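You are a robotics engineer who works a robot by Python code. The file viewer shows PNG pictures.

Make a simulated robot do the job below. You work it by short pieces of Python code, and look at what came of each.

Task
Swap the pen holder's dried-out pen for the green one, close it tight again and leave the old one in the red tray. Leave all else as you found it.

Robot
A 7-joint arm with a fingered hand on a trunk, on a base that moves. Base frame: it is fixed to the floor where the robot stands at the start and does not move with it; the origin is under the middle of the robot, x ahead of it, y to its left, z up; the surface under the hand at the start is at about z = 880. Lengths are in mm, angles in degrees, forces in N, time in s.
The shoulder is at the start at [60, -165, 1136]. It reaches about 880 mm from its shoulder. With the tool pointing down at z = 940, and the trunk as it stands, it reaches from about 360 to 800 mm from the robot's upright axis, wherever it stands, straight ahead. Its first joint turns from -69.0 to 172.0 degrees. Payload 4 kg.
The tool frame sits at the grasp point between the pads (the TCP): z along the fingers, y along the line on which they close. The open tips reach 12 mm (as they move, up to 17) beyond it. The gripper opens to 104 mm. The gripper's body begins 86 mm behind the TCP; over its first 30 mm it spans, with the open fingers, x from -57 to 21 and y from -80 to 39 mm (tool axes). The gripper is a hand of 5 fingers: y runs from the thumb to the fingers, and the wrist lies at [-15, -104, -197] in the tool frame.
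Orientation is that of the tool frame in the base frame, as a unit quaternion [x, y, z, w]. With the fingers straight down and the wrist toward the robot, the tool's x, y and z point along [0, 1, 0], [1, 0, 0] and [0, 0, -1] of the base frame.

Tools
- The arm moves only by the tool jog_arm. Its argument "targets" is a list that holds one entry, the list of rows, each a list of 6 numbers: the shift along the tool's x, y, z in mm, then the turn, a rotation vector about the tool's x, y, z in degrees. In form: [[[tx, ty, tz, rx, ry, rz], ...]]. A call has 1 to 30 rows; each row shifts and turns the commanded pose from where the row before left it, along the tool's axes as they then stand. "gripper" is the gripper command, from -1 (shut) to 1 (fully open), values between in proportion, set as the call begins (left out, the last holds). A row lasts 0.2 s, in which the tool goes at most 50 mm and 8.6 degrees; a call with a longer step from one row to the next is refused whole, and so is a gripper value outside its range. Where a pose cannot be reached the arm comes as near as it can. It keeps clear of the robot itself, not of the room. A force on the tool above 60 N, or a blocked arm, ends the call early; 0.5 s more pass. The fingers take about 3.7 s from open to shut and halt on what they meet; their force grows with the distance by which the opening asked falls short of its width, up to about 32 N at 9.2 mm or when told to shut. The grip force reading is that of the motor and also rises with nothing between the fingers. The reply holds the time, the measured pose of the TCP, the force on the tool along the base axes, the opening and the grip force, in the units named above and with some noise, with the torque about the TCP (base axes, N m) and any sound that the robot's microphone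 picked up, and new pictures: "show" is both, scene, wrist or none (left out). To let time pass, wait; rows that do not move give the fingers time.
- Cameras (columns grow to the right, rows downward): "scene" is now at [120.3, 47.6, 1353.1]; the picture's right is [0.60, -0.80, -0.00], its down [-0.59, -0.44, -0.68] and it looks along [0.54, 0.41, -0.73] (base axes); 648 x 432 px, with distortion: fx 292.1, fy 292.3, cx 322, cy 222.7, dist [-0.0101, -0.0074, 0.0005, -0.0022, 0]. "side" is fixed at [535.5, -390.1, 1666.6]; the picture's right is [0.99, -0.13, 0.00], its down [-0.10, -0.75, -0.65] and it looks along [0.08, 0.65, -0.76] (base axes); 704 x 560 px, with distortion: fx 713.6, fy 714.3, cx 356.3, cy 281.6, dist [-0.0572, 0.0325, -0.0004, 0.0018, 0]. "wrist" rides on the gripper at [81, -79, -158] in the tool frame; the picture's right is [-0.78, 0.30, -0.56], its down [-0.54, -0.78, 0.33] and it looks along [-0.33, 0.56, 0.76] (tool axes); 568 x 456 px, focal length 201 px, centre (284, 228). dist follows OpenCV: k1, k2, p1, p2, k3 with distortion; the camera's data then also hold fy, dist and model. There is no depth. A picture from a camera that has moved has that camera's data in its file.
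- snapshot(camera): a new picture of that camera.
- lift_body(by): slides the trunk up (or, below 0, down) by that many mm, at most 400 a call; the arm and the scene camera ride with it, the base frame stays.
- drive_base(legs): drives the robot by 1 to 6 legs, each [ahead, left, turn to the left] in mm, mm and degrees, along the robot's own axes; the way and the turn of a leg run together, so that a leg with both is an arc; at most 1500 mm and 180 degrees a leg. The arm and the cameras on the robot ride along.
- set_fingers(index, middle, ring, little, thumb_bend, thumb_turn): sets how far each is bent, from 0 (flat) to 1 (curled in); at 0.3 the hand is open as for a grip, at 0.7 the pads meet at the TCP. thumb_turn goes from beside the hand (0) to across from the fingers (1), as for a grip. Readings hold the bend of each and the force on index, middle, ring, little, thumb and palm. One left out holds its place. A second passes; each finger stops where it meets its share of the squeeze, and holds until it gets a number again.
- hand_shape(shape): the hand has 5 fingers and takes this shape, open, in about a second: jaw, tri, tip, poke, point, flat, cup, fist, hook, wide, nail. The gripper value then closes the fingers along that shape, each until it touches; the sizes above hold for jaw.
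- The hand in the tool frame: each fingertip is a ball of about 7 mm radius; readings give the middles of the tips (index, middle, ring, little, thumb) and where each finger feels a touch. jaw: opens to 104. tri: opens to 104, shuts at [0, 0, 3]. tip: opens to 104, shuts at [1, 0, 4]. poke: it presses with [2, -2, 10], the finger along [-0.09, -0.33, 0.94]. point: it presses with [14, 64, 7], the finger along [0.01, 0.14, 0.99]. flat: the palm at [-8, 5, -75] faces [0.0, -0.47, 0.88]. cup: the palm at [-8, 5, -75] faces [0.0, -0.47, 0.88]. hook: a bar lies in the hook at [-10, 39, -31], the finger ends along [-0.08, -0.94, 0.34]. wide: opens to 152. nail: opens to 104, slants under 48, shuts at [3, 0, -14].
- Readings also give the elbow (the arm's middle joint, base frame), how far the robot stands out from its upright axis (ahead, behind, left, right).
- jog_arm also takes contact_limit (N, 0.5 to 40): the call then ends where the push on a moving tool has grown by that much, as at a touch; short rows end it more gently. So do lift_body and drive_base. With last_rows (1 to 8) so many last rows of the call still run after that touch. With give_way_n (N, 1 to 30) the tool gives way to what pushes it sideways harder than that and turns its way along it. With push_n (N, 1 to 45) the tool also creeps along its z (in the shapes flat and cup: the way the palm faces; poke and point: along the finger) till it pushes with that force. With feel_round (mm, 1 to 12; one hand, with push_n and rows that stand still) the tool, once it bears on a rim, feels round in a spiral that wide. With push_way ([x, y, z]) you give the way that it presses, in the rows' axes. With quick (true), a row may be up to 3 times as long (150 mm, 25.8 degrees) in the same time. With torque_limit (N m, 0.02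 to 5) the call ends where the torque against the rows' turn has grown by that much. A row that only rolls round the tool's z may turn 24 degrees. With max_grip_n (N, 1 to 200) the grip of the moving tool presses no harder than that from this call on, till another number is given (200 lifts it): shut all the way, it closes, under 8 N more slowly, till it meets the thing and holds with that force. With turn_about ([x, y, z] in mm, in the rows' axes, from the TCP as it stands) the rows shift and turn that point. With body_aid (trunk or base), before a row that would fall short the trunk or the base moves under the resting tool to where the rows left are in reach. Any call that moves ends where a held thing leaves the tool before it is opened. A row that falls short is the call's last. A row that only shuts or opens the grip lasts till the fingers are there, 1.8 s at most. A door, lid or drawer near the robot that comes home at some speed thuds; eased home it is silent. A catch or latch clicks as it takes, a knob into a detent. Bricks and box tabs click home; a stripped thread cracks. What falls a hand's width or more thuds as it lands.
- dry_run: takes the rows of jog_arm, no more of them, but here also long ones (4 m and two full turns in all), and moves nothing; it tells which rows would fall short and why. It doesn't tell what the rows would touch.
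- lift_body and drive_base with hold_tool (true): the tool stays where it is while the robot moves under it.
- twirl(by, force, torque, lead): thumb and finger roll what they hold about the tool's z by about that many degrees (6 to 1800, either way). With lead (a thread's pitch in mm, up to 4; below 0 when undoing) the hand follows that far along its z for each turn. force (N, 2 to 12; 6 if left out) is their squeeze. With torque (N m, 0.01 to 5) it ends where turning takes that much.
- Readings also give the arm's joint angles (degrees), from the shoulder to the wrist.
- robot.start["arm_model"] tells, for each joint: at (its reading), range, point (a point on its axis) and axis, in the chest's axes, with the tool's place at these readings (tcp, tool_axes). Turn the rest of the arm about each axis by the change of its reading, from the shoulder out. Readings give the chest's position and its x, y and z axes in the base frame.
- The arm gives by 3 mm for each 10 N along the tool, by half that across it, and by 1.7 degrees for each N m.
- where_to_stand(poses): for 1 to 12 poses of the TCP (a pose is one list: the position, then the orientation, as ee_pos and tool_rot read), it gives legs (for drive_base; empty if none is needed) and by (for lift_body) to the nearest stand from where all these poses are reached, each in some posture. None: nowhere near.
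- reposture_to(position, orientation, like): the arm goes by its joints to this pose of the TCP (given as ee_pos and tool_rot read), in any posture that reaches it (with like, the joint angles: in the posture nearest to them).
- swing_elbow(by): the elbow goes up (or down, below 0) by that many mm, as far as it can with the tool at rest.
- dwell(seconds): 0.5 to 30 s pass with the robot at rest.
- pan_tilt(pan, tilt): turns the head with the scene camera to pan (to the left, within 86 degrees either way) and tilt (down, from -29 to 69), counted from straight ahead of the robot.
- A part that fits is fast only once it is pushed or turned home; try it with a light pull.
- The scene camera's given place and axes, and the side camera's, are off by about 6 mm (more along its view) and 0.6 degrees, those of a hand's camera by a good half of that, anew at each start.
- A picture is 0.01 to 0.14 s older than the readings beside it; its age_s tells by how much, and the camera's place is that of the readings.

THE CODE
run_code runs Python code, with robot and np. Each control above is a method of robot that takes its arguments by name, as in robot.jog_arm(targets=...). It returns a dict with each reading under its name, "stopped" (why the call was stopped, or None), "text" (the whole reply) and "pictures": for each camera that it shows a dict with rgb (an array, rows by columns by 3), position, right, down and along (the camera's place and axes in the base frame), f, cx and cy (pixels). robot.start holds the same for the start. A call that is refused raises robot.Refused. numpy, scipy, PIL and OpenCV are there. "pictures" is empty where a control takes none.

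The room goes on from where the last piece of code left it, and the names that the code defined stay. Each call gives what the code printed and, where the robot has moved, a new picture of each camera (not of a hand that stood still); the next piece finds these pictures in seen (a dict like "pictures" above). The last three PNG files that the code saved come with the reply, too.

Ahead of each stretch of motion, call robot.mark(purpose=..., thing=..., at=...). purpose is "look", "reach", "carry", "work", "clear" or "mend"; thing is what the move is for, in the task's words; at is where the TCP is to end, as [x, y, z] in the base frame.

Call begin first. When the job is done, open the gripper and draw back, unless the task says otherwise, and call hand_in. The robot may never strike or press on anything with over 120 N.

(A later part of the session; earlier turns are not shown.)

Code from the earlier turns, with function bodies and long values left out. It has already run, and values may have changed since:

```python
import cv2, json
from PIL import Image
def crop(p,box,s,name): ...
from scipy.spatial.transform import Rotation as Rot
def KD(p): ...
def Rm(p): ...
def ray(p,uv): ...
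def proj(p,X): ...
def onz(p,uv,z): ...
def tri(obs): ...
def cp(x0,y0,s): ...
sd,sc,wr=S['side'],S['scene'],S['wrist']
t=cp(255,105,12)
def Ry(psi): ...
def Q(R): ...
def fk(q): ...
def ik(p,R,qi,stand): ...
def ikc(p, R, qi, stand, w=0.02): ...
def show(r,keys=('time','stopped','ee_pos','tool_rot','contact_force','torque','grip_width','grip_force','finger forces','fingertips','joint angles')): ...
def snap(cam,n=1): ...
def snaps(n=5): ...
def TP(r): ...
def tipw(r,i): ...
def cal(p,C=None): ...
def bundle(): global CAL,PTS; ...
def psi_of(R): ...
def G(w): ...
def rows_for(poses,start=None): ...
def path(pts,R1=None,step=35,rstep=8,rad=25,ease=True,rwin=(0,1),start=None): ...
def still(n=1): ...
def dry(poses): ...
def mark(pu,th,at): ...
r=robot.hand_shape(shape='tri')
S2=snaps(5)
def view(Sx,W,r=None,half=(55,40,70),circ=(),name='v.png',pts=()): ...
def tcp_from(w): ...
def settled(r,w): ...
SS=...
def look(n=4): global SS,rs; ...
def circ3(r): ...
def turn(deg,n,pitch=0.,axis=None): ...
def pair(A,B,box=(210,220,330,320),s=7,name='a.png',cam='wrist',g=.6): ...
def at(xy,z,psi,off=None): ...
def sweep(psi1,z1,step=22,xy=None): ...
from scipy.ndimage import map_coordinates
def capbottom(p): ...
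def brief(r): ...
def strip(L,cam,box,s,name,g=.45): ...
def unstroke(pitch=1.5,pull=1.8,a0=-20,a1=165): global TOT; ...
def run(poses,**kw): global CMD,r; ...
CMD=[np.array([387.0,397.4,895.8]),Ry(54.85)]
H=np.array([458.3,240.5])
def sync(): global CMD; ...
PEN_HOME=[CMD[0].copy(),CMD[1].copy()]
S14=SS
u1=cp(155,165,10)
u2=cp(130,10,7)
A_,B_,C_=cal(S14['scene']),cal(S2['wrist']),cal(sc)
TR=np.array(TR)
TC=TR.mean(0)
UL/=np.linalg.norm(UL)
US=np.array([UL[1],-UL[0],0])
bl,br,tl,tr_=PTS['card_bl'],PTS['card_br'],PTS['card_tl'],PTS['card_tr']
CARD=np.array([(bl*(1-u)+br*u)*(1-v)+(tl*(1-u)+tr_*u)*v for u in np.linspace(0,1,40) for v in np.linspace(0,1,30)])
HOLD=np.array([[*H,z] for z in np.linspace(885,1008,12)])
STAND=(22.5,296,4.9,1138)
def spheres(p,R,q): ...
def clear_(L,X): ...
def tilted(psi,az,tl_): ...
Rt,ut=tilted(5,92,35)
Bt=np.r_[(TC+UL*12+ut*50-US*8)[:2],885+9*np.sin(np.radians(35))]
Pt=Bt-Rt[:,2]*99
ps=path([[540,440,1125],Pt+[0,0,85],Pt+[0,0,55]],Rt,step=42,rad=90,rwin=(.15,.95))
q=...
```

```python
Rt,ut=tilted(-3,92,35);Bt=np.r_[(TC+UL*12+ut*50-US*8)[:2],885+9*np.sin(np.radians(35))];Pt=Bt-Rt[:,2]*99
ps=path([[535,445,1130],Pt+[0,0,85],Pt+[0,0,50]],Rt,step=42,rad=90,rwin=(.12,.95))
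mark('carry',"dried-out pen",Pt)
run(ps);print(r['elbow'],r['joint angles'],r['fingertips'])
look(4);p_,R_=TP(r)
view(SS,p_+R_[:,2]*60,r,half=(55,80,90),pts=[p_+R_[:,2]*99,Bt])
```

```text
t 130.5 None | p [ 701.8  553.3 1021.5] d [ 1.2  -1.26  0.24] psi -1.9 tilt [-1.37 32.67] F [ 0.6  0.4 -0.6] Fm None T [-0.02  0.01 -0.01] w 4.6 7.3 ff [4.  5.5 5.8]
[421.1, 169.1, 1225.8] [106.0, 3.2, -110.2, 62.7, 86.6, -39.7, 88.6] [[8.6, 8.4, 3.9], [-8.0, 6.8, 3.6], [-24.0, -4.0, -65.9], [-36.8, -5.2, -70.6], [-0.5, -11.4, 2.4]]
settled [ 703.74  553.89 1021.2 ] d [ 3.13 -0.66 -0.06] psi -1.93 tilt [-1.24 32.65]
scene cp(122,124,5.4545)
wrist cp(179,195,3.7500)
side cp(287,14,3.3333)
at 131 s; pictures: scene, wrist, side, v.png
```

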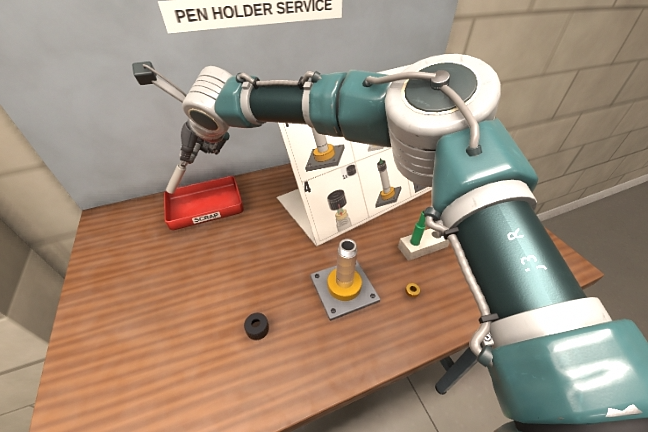

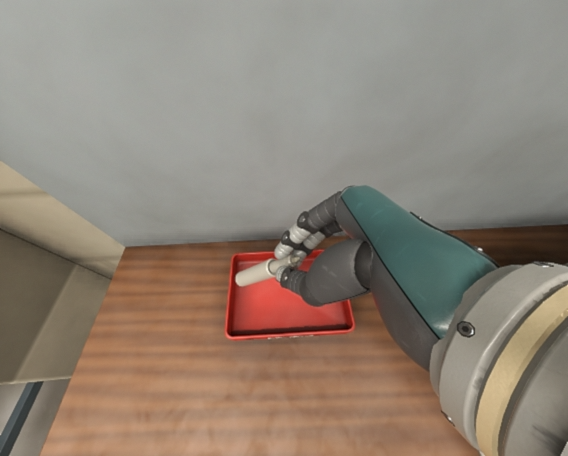

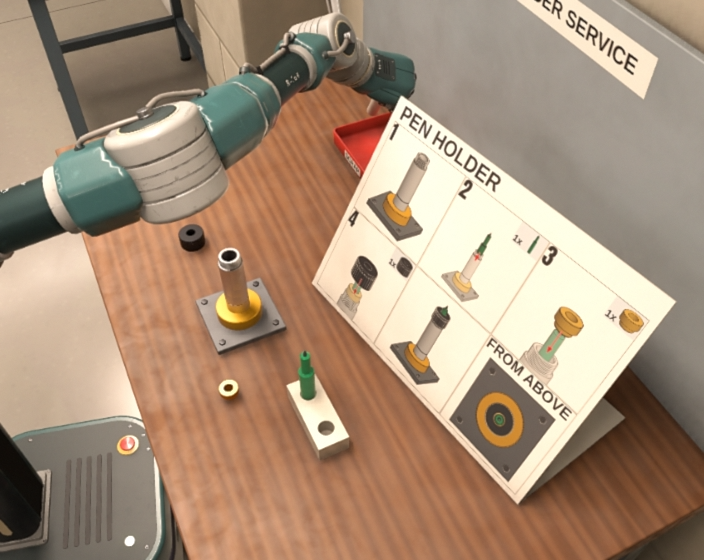

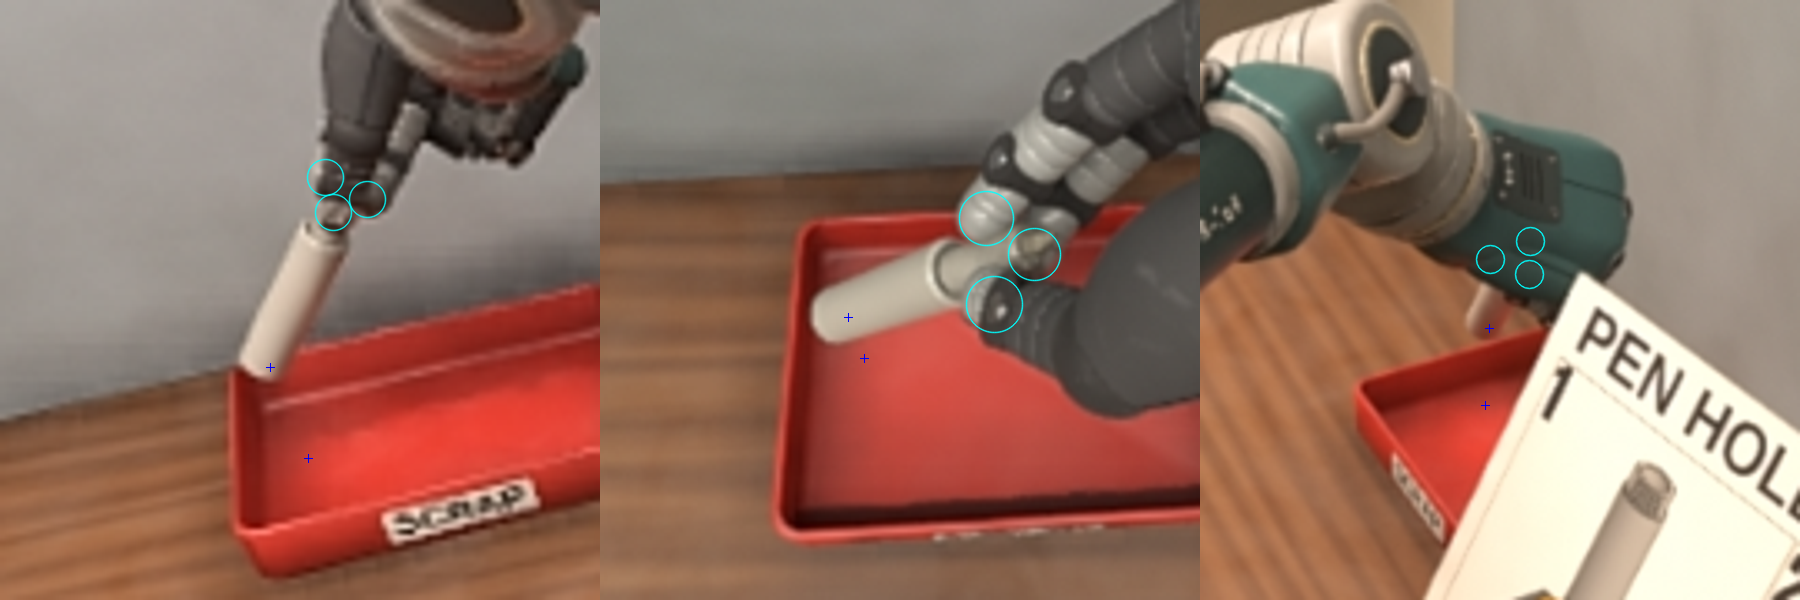

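```python
P1=Pt-UL*8+[0,0,4];P2=P1-ut*8+[0,0,-17]
for p_ in (P1,P2):
    q,e_,pts,L=spheres(p_,Rt,np.array(r['joint angles']));print(clear_(L,CARD))
mark('carry',"dried-out pen",P2)
ps=path([P1],step=16,ease=False);ps+=path([P1+[0,0,-6],P2],step=4,ease=False,rad=3,start=ps[-1])
run(ps);print(r['elbow'],r['fingertips'])
look(3);p_,R_=TP(r)
view(SS,p_+R_[:,2]*60,r,half=(55,80,90),pts=[p_+R_[:,2]*99,Bt])
```

```text
49.93124347547523
41.46509814019569
t 132.6 None | p [704.8 536.6 959.5] d [ 1.41 -2.36  1.24] psi -1.9 tilt [-1.44 32.74] F [-0.6  0.5  0.3] Fm None T [0.04 0.03 0.01] w 4.6 6.6 ff [4.8 5.2 5.9]
[426.9, 157.3, 1197.4] [[8.7, 6.7, 3.8], [-8.1, 7.6, 4.8], [-24.0, -4.0, -65.9], [-36.8, -5.2, -70.6], [-0.5, -11.4, 2.4]]
settled [706.84 537.   959.48] d [ 3.45 -1.97  1.22] psi -1.95 tilt [-1.27 32.79]
scene cp(138,144,5.4545)
wrist cp(179,195,3.7500)
side cp(289,50,3.3333)
at 133 s; pictures: scene, wrist, side, v.png
```

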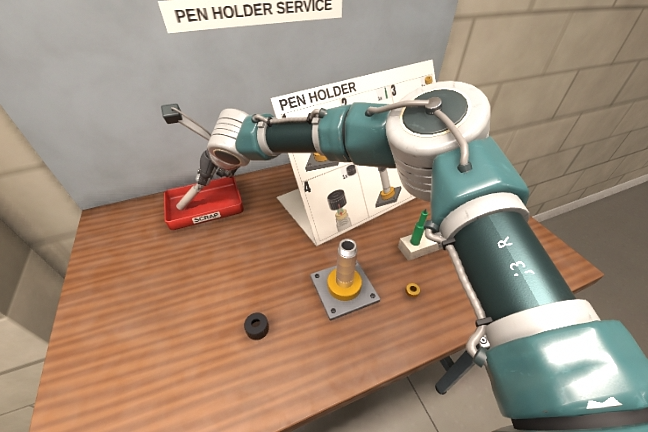

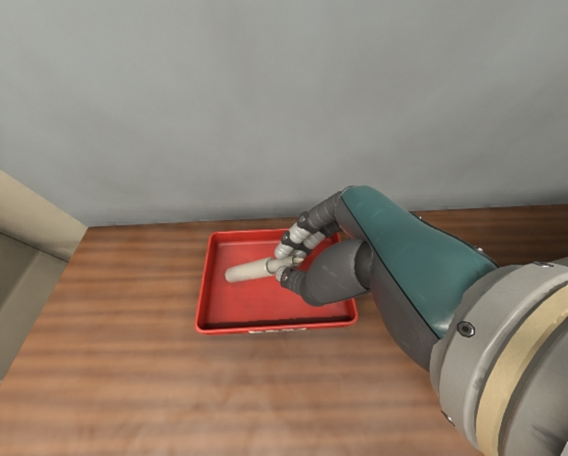

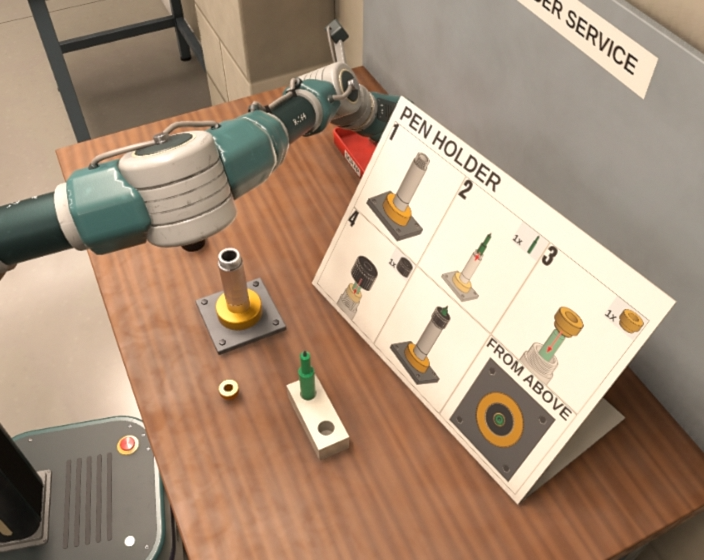

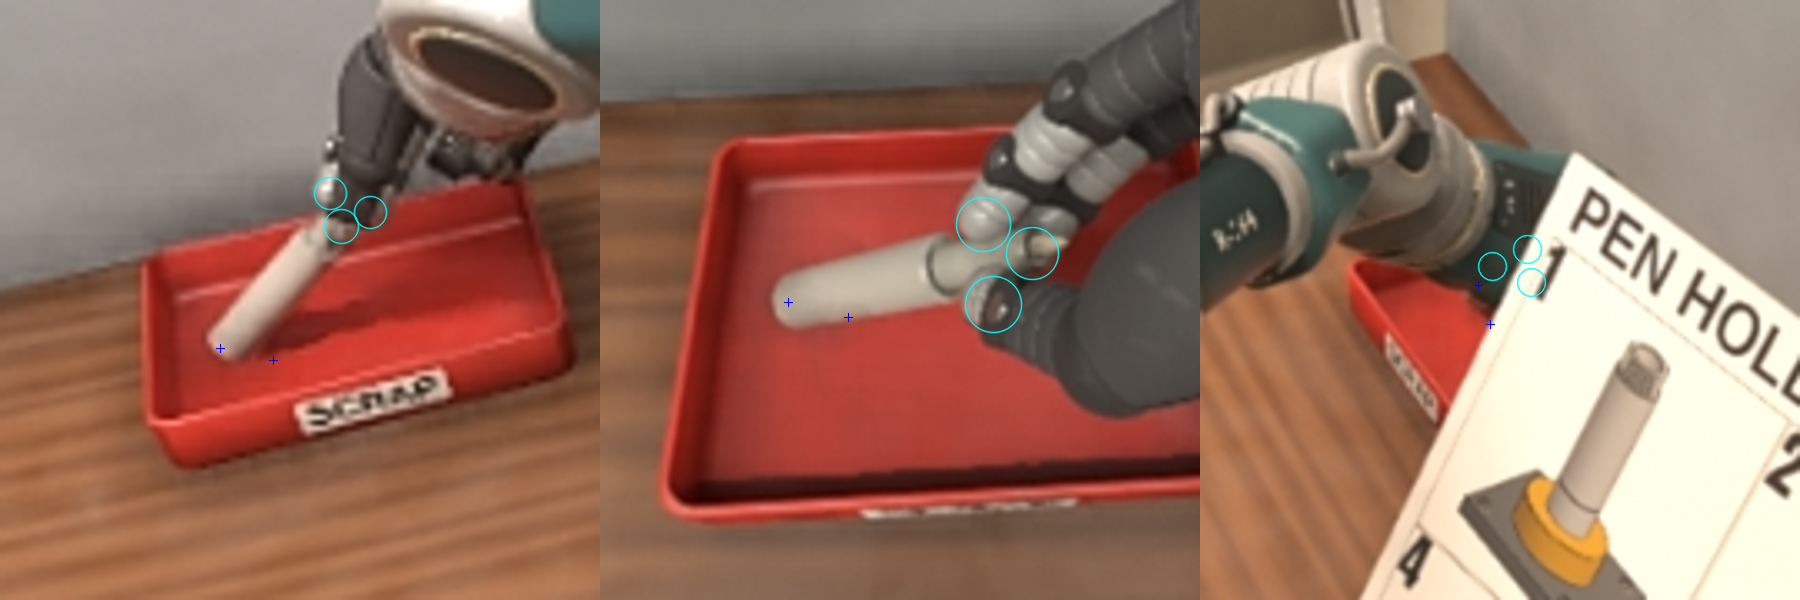

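```python
mark('clear',"dried-out pen",CMD[0])
run(still(1),gripper=G(30))
GP=PTS['gneck'][:2].copy()
pg,Rg=at(GP,983,60,np.array([0,1.0,0]));pg=pg+[-1.3,0.5,-0.3]
ps=path([[690,550,1030],[510,440,1085],[490,220,1085],[*pg[:2],1060],pg],Rg,step=48,rad=60,rwin=(.08,.7))
q=np.array(r['joint angles']);mc=[]
for p_,R_ in ps:
    q,e_,pts,L=spheres(p_,R_,q);L.append((p_,30));mc.append((round(clear_(L,CARD)),round(clear_(L,HOLD)-15)))
print(len(ps),mc)
if min(m[0] for m in mc)>35 and len(ps)<=29:
    mark('reach',"green pen",pg)
    run(ps+[ps[-1]]);print(r['elbow'],r['fingertips'])
look(5);view(SS,[*GP,975],r,circ=[(PTS['gneck'],6),(PTS['gsh'],9.2)],half=(35,40,40))
```

```text
t 134.3 None | p [704.3 537.1 959.1] d [ 0.91 -1.86  0.84] psi -1.9 tilt [-1.37 32.67] F [-0.2 -0.2  0.7] Fm [0.02, -0.29, 0.17] T [-0.01 -0.03 -0.03] w 31.0 0.0 ff [0.  0.1 0.1]
24 [(46, 42), (51, 40), (58, 46), (68, 57), (77, 72), (80, 90), (76, 103), (80, 118), (86, 136), (95, 155), (101, 143), (102, 106), (112, 71), (129, 46), (144, 40), (153, 52), (156, 75), (157, 98), (155, 117), (150, 128), (141, 130), (134, 129), (127, 127), (121, 126)]
t 139.7 None | p [540.7  84.7 982.5] d [ 0.71 -1.87 -0.2 ] psi 60.0 tilt [0.03 0.11] F [-0.9 -1.2 -1.4] Fm None T [ 0.01  0.05 -0.04] w 31.0 0.1 ff [0.1 0.  0. ]
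[223.2, -171.1, 1173.8] [[9.0, 21.7, 3.7], [-8.2, 22.1, 4.2], [-24.8, -7.1, -56.6], [-37.0, -7.7, -61.7], [0.1, -23.6, 2.7]]
settled [542.92  86.14 982.57] d [ 2.93 -0.43 -0.13] psi 59.91 tilt [-0.08  0.05]
scene cp(386,183,8.5714)
wrist cp(243,223,7.5000)
side cp(266,323,7.5000)
at 140 s; pictures: scene, wrist, side, v.png
```

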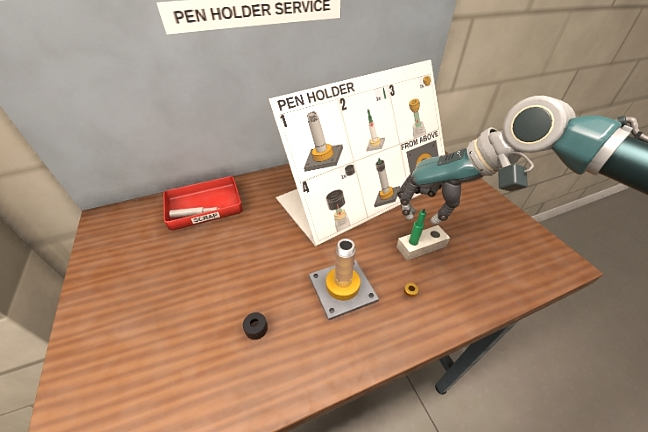

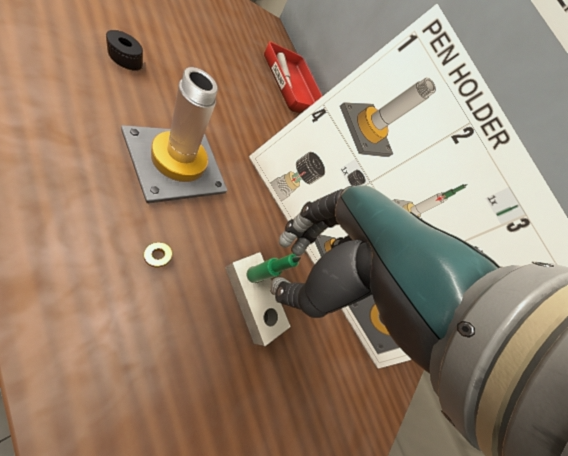

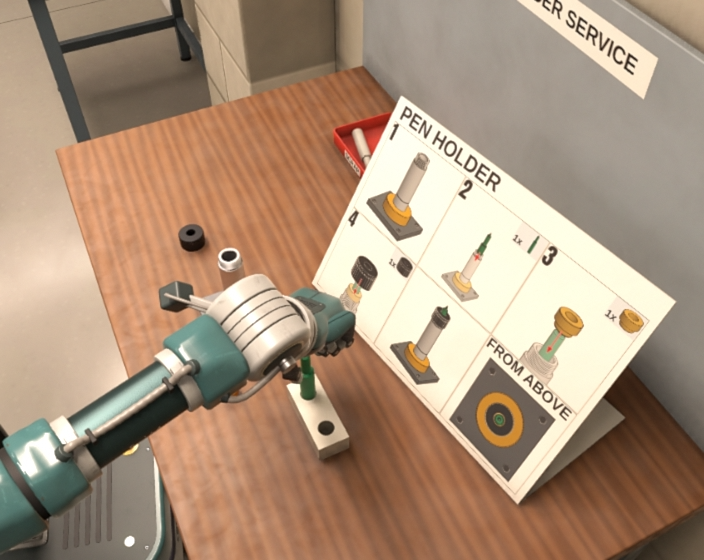

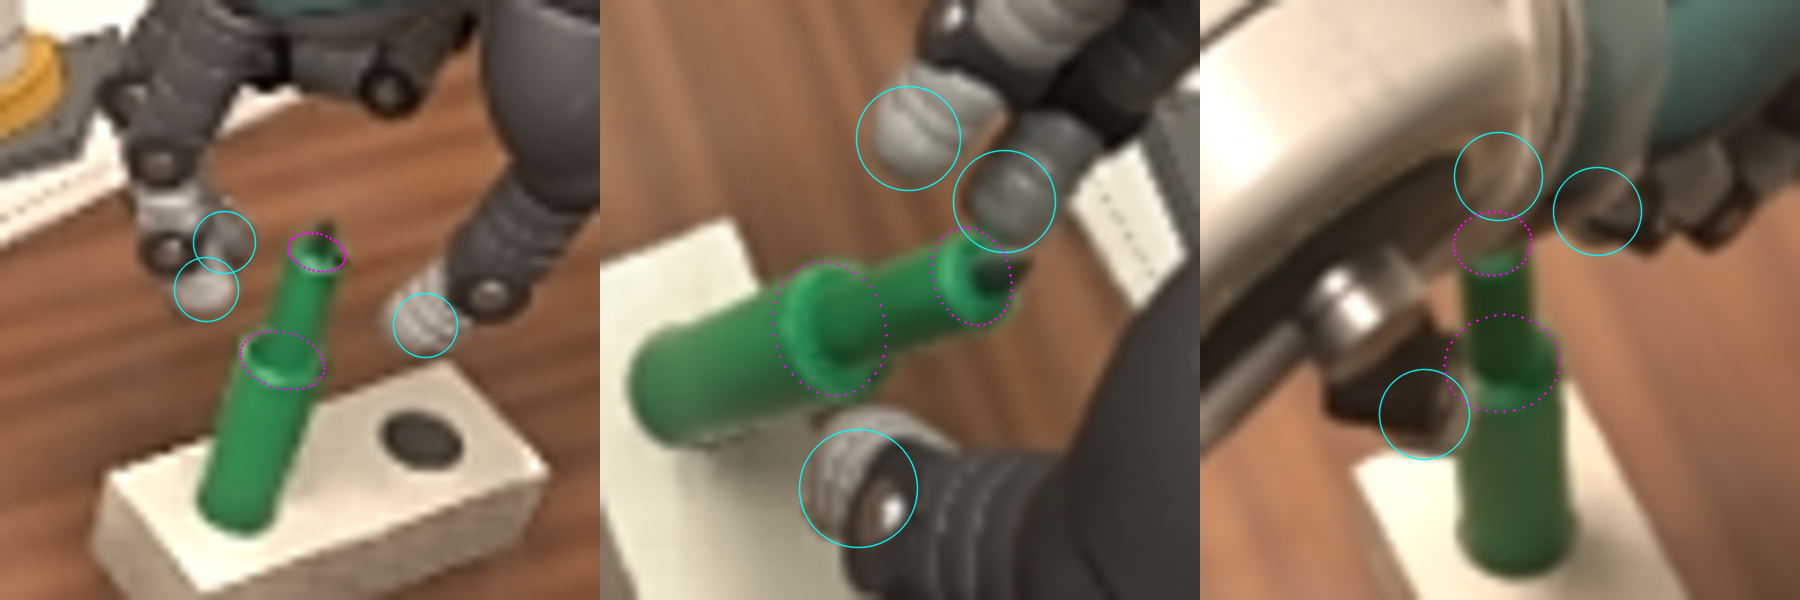

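```python
S15=SS;r15=r
run(still(1),gripper=-1,max_grip_n=10);print(circ3(r),r['fingertips'],r.get('touch'))
ff=np.array(r['finger forces'])
if ff[4]>3 and min(ff[:2])>1:
    ph=PEN_HOME[0]+[1.0,1.2,0]
    mark('carry',"green pen",[*ph[:2],1024])
    run(path([CMD[0]+[0,0,30]],step=5,ease=False),contact_limit=5)
    if not r['stopped']:
        ps=path([[*CMD[0][:2],1060],[500,165,1135],[*ph[:2],1135],[*ph[:2],1116]],step=35,rad=40)
        run(ps+[ps[-1]]);print(circ3(r),r['fingertips'],r.get('touch'))
look(6);view(SS,[*H,1060],r,circ=[([*H,1008.5],14),([*H,1124],6),([*H,1091],9),([*H,1020],9)],half=(55,50,60))
```

```text
t 141.6 None | p [542.9  85.7 983.5] d [ 2.91 -0.87  0.8 ] psi 60.0 tilt [0.03 0.11] F [-0.1 -0.2  0.2] Fm [0.38, 0.01, -0.12] T [ 0.03 -0.04  0.02] w 4.7 6.5 ff [4.2 4.6 6.2]
(array([ 1.24, -2.01,  3.33]), np.float64(12.002232480191438)) [[9.5, 6.7, 3.9], [-8.5, 5.0, 4.3], [-25.5, -7.0, -60.0], [-36.1, -6.9, -66.3], [0.7, -14.0, 1.8]] [[4.9, 3.5, 3.6], [-3.9, 2.8, 6.6], None, None, [0.6, -6.9, 1.9]]
t 143.3 None | p [ 542.3   85.5 1012.2] d [ 2.31 -1.07 -0.5 ] psi 60.0 tilt [0.03 0.11] F [ 0.3  0.7 -0.3] Fm None T [ 0.   -0.01 -0.03] w 3.8 7.3 ff [4.2 4.7 6.2]
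t 146.3 None | p [ 458.4  238.6 1114.9] d [ 1.2  -1.54 -1.1 ] psi 60.0 tilt [0.03 0.11] F [ 0.2 -0.4  0. ] Fm None T [-0.05  0.05  0.01] w 1.2 7.5 ff [3.2 3.7 5.7]
(array([ 1.1 , -1.98,  4.3 ]), np.float64(11.662247145041155)) [[9.0, 6.6, 5.1], [-8.6, 4.5, 4.5], [-25.3, -4.9, -64.9], [-37.4, -5.4, -69.9], [-0.7, -13.5, 3.3]] [[4.6, 3.3, 3.6], [-5.0, 1.1, 4.2], None, None, [0.3, -7.5, 2.3]]
settled [ 457.94  238.47 1115.73] d [ 0.74 -1.67 -0.27] psi 59.93 tilt [-0.1   0.05]
scene cp(293,166,5.4545)
wrist cp(211,221,6.0000)
side cp(163,166,5.0000)
at 146 s; pictures: scene, wrist, side, v.png
```

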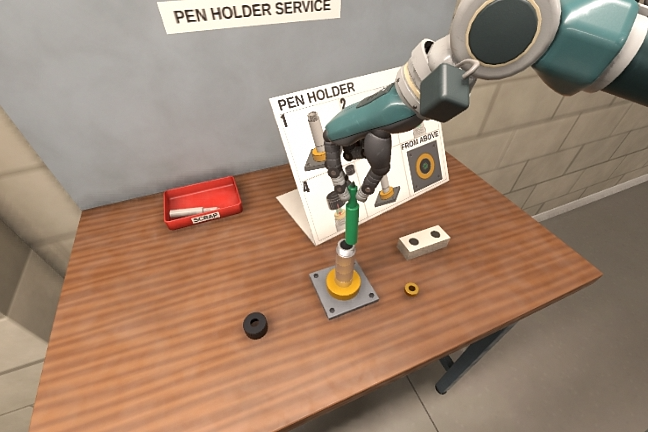

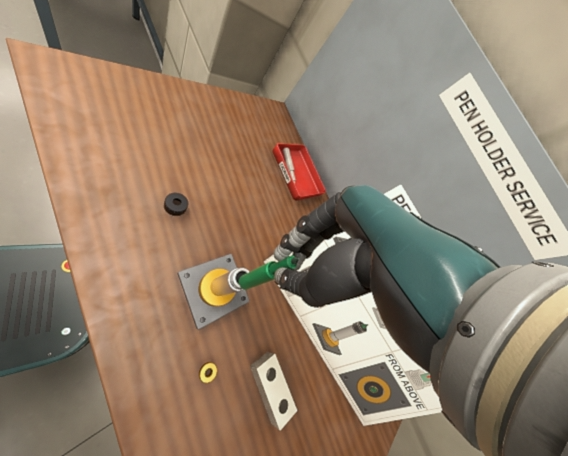

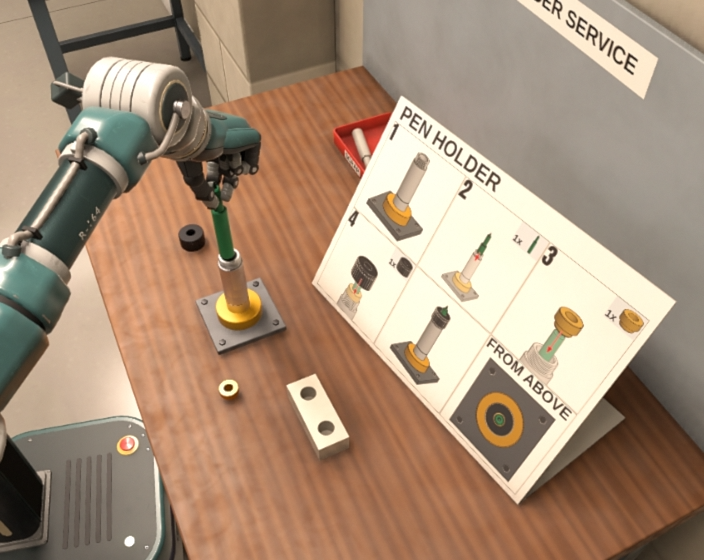

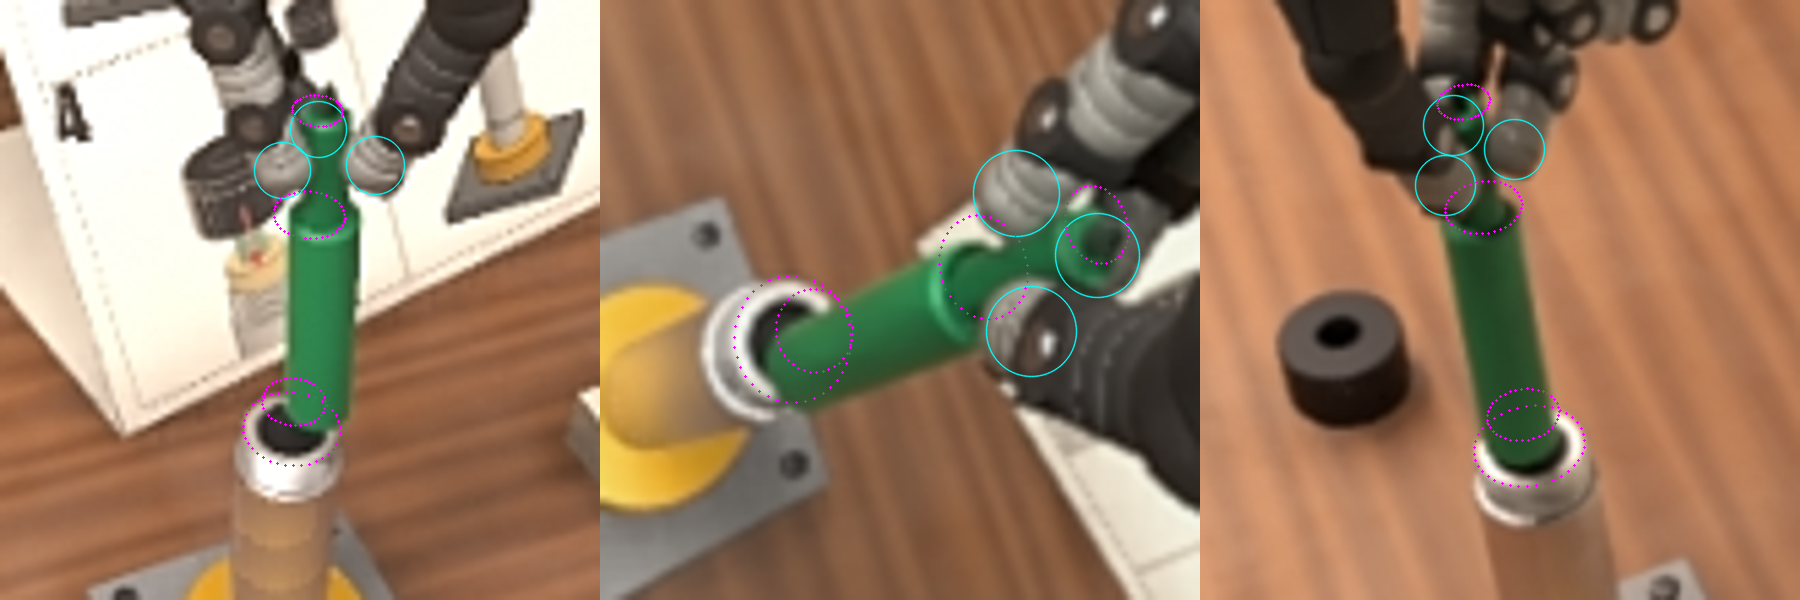

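```python
S16=SS;r16=r
def lat_profile(p,z,fn,xy=None,span=20):
    xy=H if xy is None else xy
    p=cal(p);d=(np.r_[xy,z]-p['position'])[:2];d/=np.linalg.norm(d);n=np.array([-d[1],d[0]])
    s=np.arange(-span,span+.01,.1);X=np.c_[xy[0]+s*n[0],xy[1]+s*n[1],np.full_like(s,z)];uv=proj(p,X)-.5
    return s,map_coordinates(fn(p['rgb'].astype(float)),[uv[:,1],uv[:,0]],order=1),n
def green_mid(p,z):
    s,v,n=lat_profile(p,z,lambda I:(I[...,1]-I[...,0])/(I.sum(2)+30));m=v>0.04
    return ((s[m][0]+s[m][-1])/2,s[m][-1]-s[m][0],n) if m.any() else (np.nan,0,n)
def pen_axis(SS,zs):
    o={}
    for cam in ('scene','side','wrist'):
        g_=[green_mid(SS[cam],z) for z in zs];o[cam]=(np.polyfit(zs,[x[0] for x in g_],1),g_[0][2]);print(cam,g_[0][2],np.array([x[0] for x in g_]),np.mean([x[1] for x in g_]))
    return o
o=pen_axis(SS,np.arange(1022,1080,4.))
def rect(p,zr=(985,1050),span=22,s=12):
    p=cal(p);d=(np.r_[H,0]-p['position'])[:2];d/=np.linalg.norm(d);n=np.array([-d[1],d[0]])
    a_,z_=np.meshgrid(np.arange(span,-span,-1/s),np.arange(zr[1],zr[0],-1/s))
    X=np.c_[H[0]+a_.ravel()*n[0],H[1]+a_.ravel()*n[1],z_.ravel()];K,D=KD(p);c_=(X-p['position'])@Rm(p);x,y=c_[:,0]/c_[:,2],c_[:,1]/c_[:,2];r2=x*x+y*y;k=1+D[0]*r2+D[1]*r2*r2
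    u=K[0,0]*(x*k+2*D[2]*x*y+D[3]*(r2+2*x*x))+K[0,2]-.5;v=K[1,1]*(y*k+D[2]*(r2+2*y*y)+2*D[3]*x*y)+K[1,2]-.5
    im=cv2.remap(p['rgb'],u.reshape(a_.shape).astype(np.float32),v.reshape(a_.shape).astype(np.float32),cv2.INTER_CUBIC)
    im[::6,span*s]=(0,0,255)
    for z in range(int(np.ceil(zr[0]/10))*10,zr[1],10): cv2.putText(im,'-%d'%z,(0,int((zr[1]-z)*s)+4),0,.45,(0,0,255),1)
    return im
def rects(SS,name='a.png',**k): Image.fromarray(np.hstack([rect(SS[c],**k) for c in ('scene','wrist','side')])).save(name)
rects(SS,zr=(970,1050));rects(S14,'b.png',zr=(970,1050))
```

```text
scene [0.18 0.98] [-6.45 -6.4  -6.25 -6.05 -5.95 -5.9  -5.7  -5.55 -5.45 -5.25 -5.15 -4.95
 -5.1  -5.05 -4.75] 18.286666666666925
side [-0.99 -0.12] [1.9  1.85 1.9  1.9  1.9  1.9  1.85 1.9  1.9  1.85 1.85 1.7  1.65 1.55
 1.5 ] 15.960000000000226
wrist [-0.26  0.96] [-5.55 -5.8  -5.8  -5.7  -5.55 -5.35 -5.2  -5.05 -4.85 -4.65 -4.55 -4.35
 -4.1  -3.95 -3.8 ] 17.913333333333586
at 146 s; pictures: a.png, b.png
```

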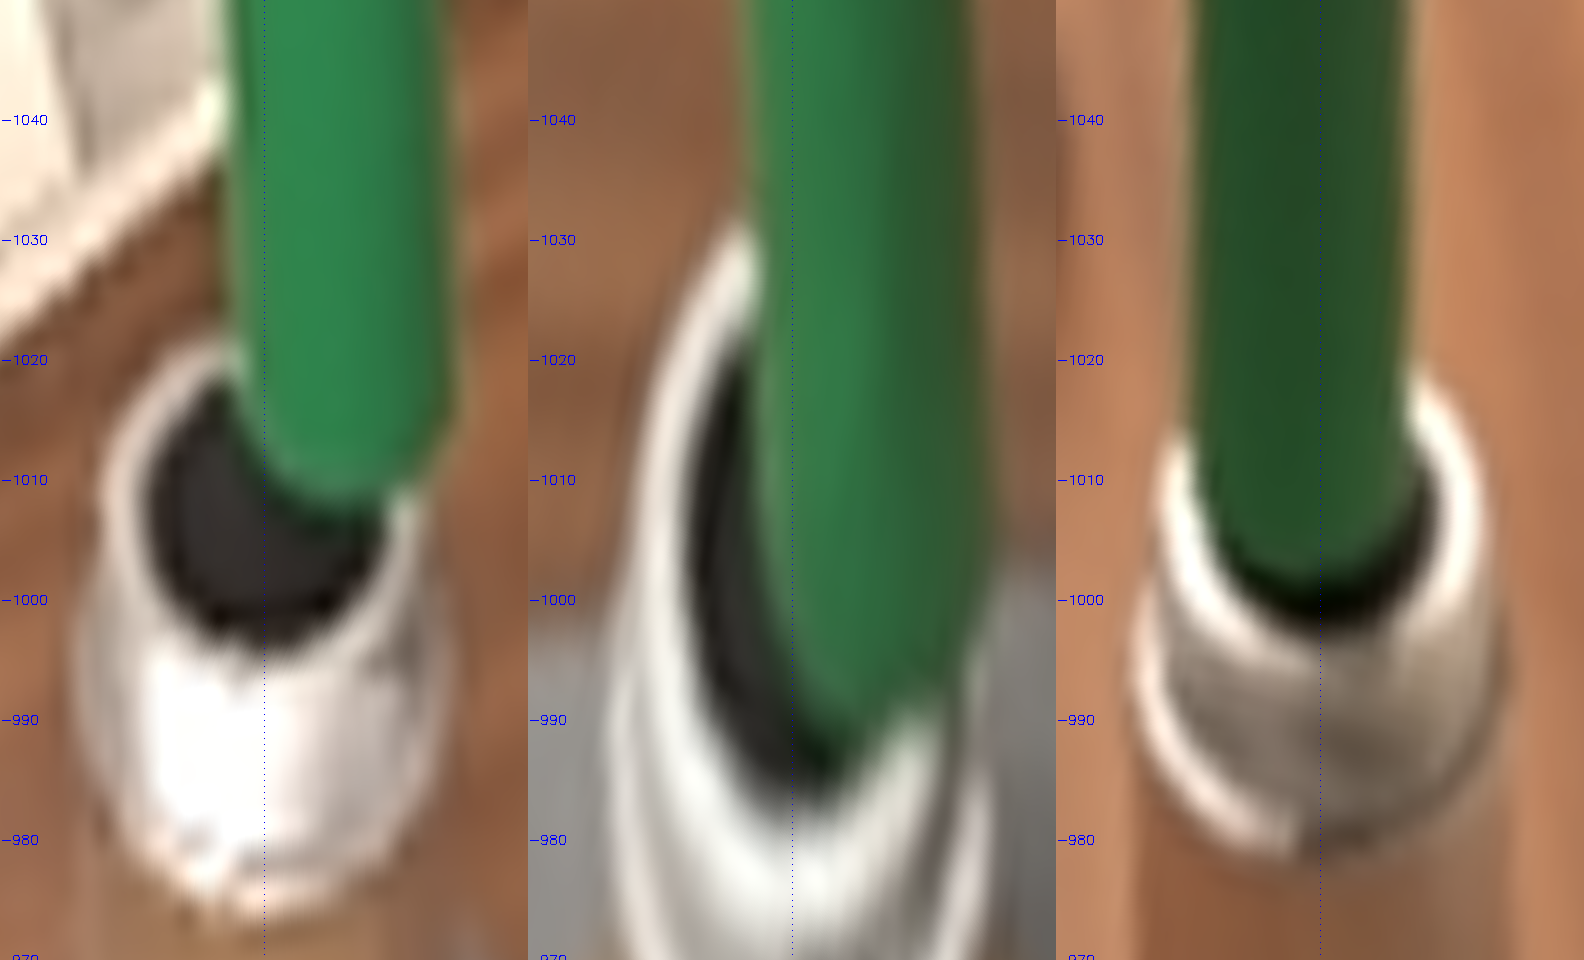

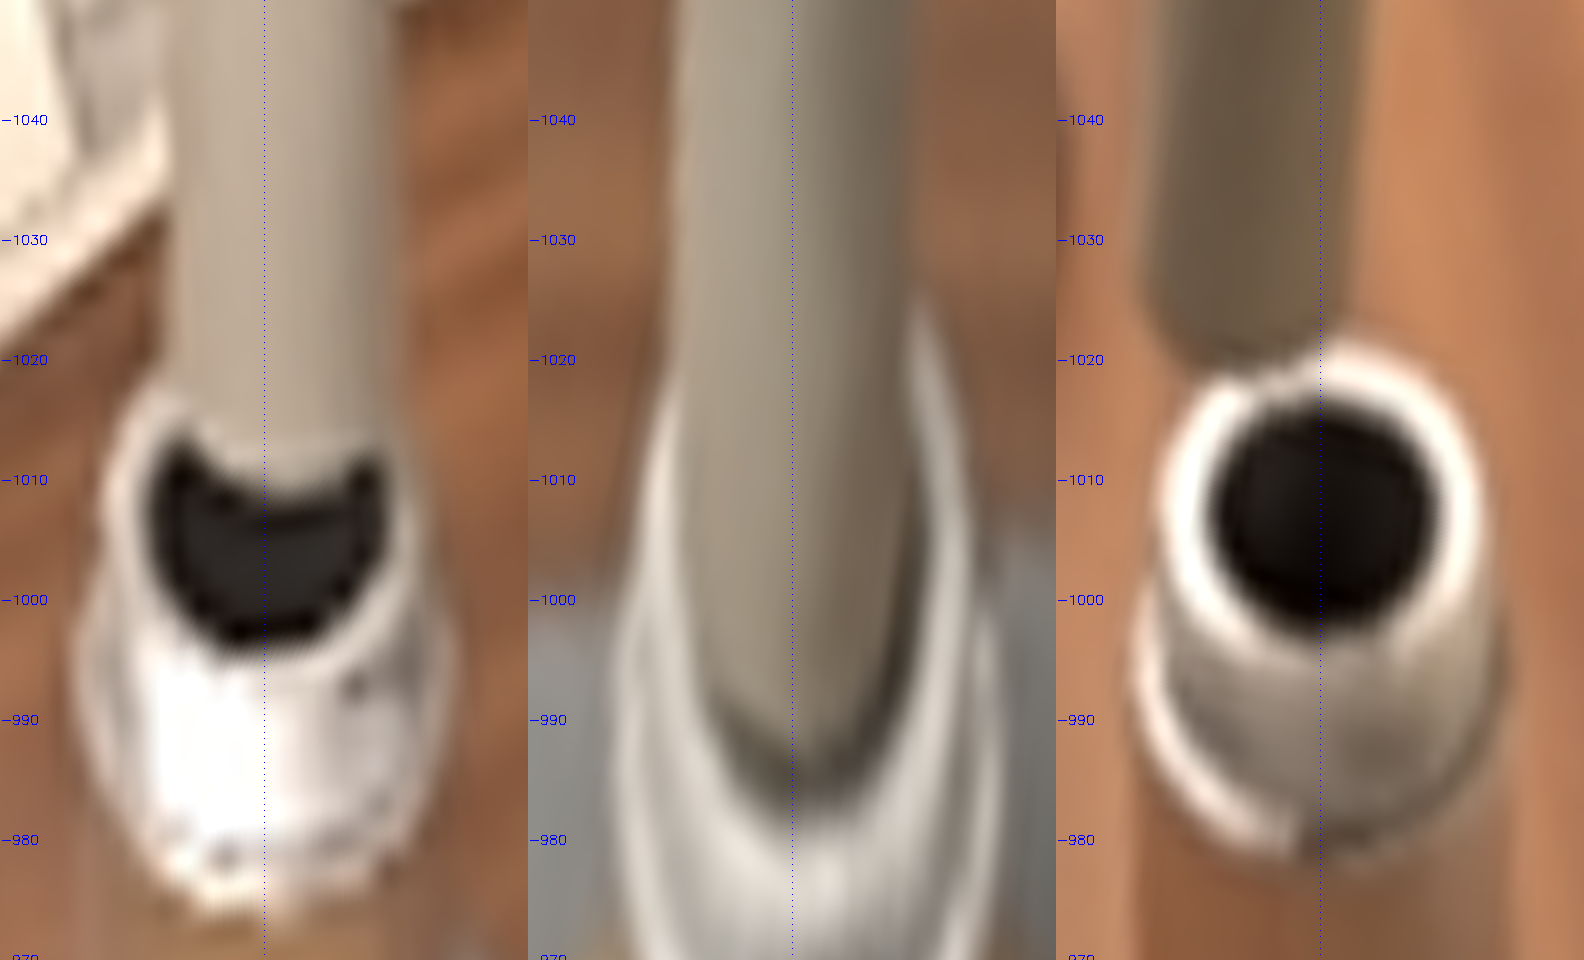

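```python
ps=path([CMD[0]+[1.3,6.1,-7]],step=4);run(ps+[ps[-1]])
look(5);o=pen_axis(SS,np.arange(1018,1072,4.));rects(SS,zr=(970,1050))
```

```text
t 147.3 None | p [ 459.7  244.8 1108.4] d [ 1.2  -1.44 -0.6 ] psi 60.0 tilt [-0.11  0.03] F [-0.4  0.6 -0.1] Fm None T [ 0.03 -0.01  0.  ] w 1.2 6.9 ff [3.2 3.7 5.6]
settled [ 460.76  244.04 1108.07] d [ 2.26 -2.21 -0.93] psi 59.88 tilt [-0.07  0.  ]
scene [0.18 0.98] [-0.55 -0.4  -0.3  -0.05  0.1   0.3   0.55  0.65  0.8   0.95  1.1   1.2
  1.25  1.05] 18.50714285714312
side [-0.99 -0.12] [-0.6  -0.55 -0.5  -0.5  -0.6  -0.6  -0.6  -0.7  -0.7  -0.7  -0.75 -0.7
 -0.75 -0.65] 15.842857142857367
wrist [-0.22  0.97] [-1.65 -1.45 -1.3  -1.15 -1.05 -0.85 -0.65 -0.45 -0.25 -0.05  0.05  0.25
  0.4   0.65] 17.200000000000248
at 147 s; pictures: scene, wrist, side, a.png
```

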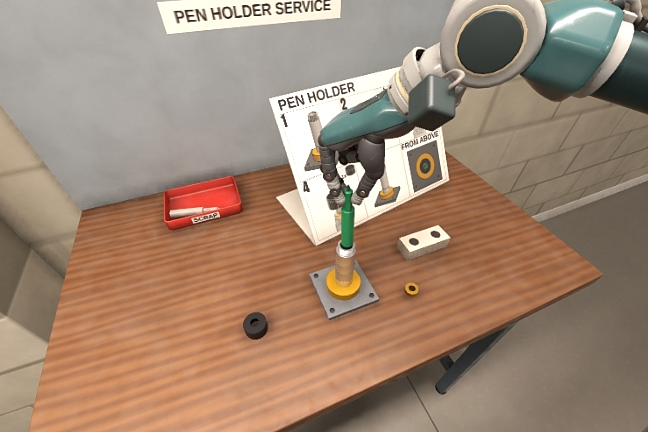

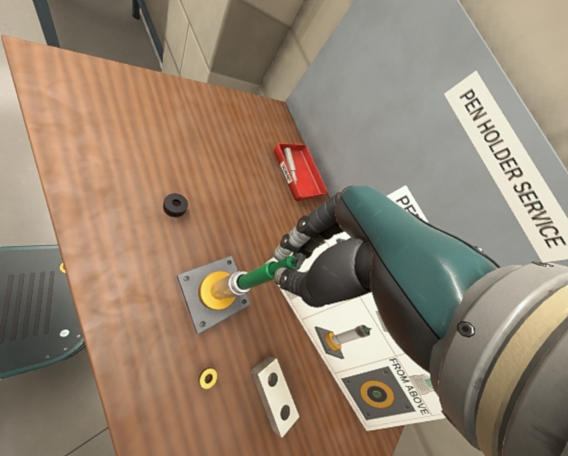

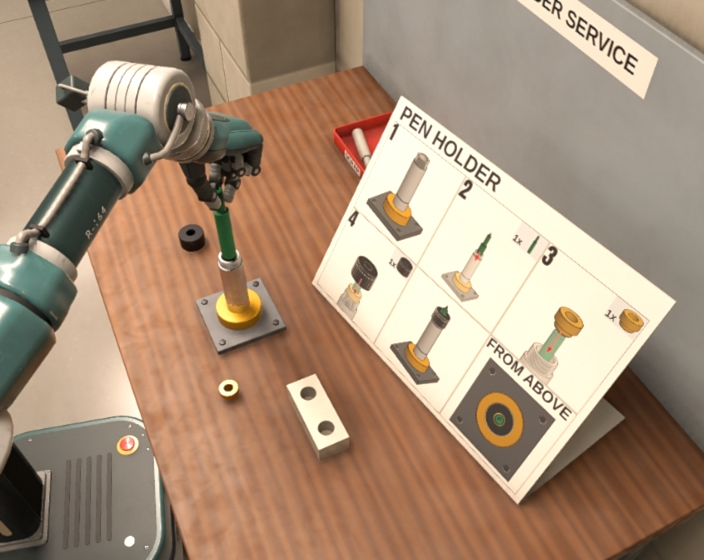

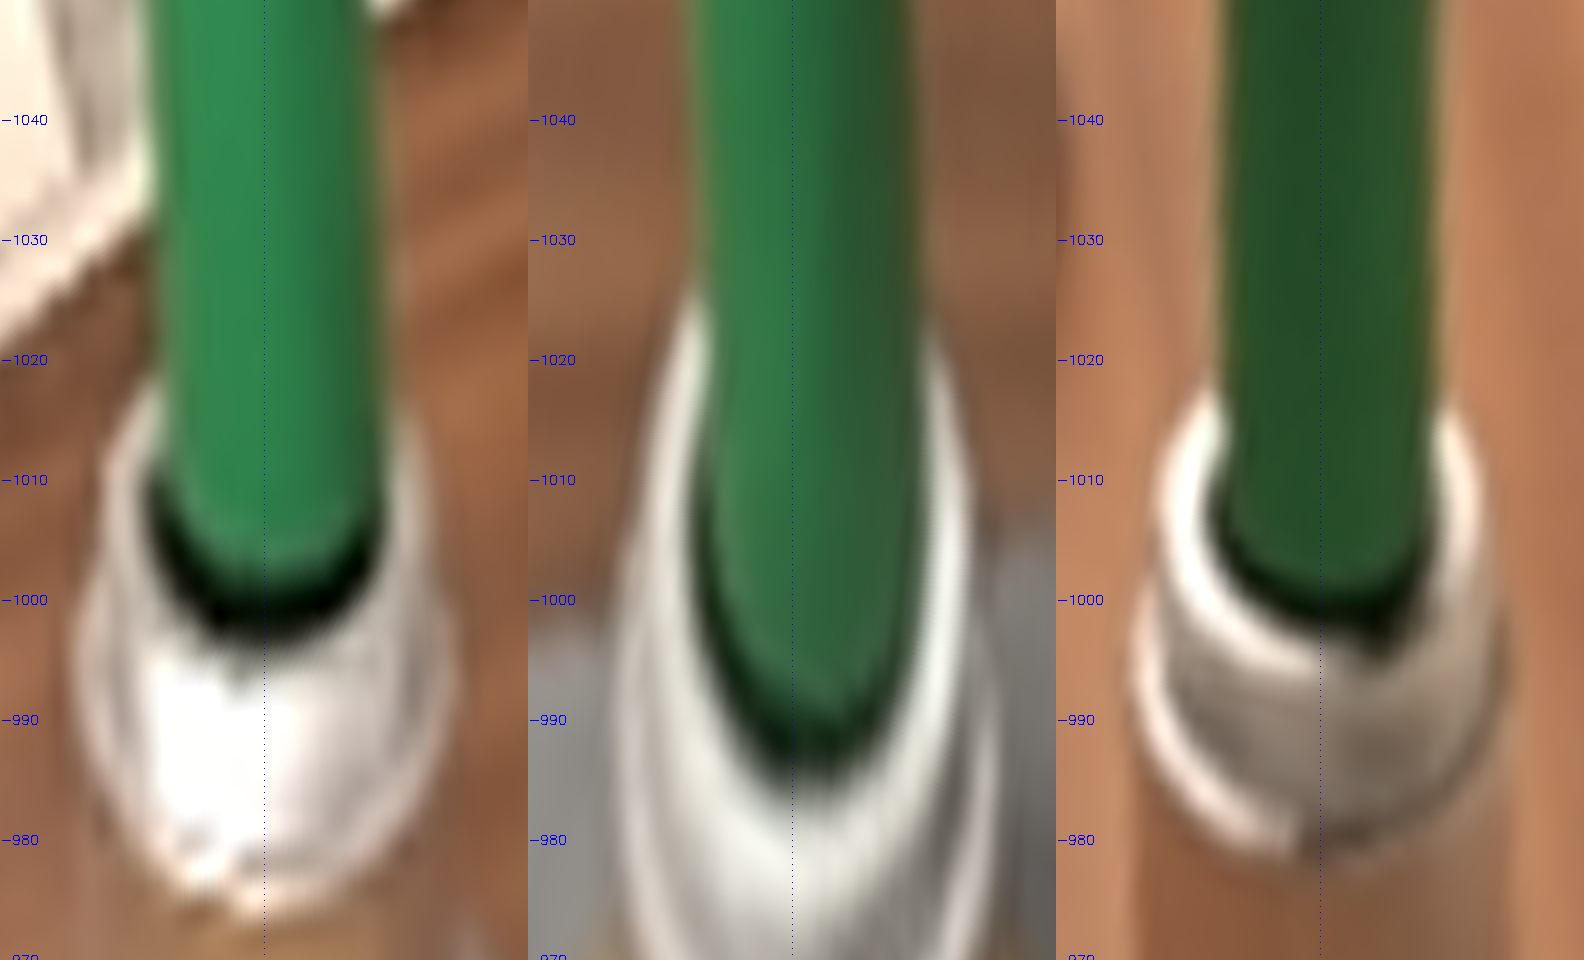

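```python
p0=CMD[0].copy()
ps=[(p0+[-0.5,0.6,-1.5],CMD[1])]+[(p0+[-0.5,0.6-0.04*(d-3),-d],CMD[1]) for d in (3,5,7,10)]
ps+=path([p0+[-0.7,-2.4,-45],p0+[-0.7,-2.8,-80]],step=5,ease=False,start=ps[-1])
ps+=path([p0+[-0.7,-2.8,-86.5]],step=1.7,ease=False,start=ps[-1])
mark('carry',"green pen",ps[-1][0])
run(ps,contact_limit=3.5);print(circ3(r),r['fingertips'])
look(5);view(SS,[*H,1020],r,circ=[(PTS['oldneck'],6),([*H,1007.5],14)],half=(35,40,40))
```

```text
t 152.4 None | p [ 459.9  241.8 1023.2] d [ 2.1  -1.64  0.7 ] psi 60.0 tilt [0.06 0.22] F [ 0.3 -0.1  2.3] Fm None T [0.01 0.01 0.02] w 1.3 7.7 ff [3.7 3.6 6.1]
(array([ 0.32, -1.03,  4.37]), np.float64(10.786413624151532)) [[9.2, 5.1, 4.1], [-9.0, 4.4, 5.8], [-25.3, -4.9, -64.9], [-37.4, -5.4, -69.9], [-0.2, -11.8, 3.2]]
settled [ 460.78  242.15 1023.04] d [ 2.98 -1.29  0.54] psi 59.99 tilt [-0.04  0.04]
scene cp(312,205,8.5714)
wrist cp(245,225,7.5000)
side cp(188,209,7.5000)
at 152 s; pictures: scene, wrist, side, v.png
```

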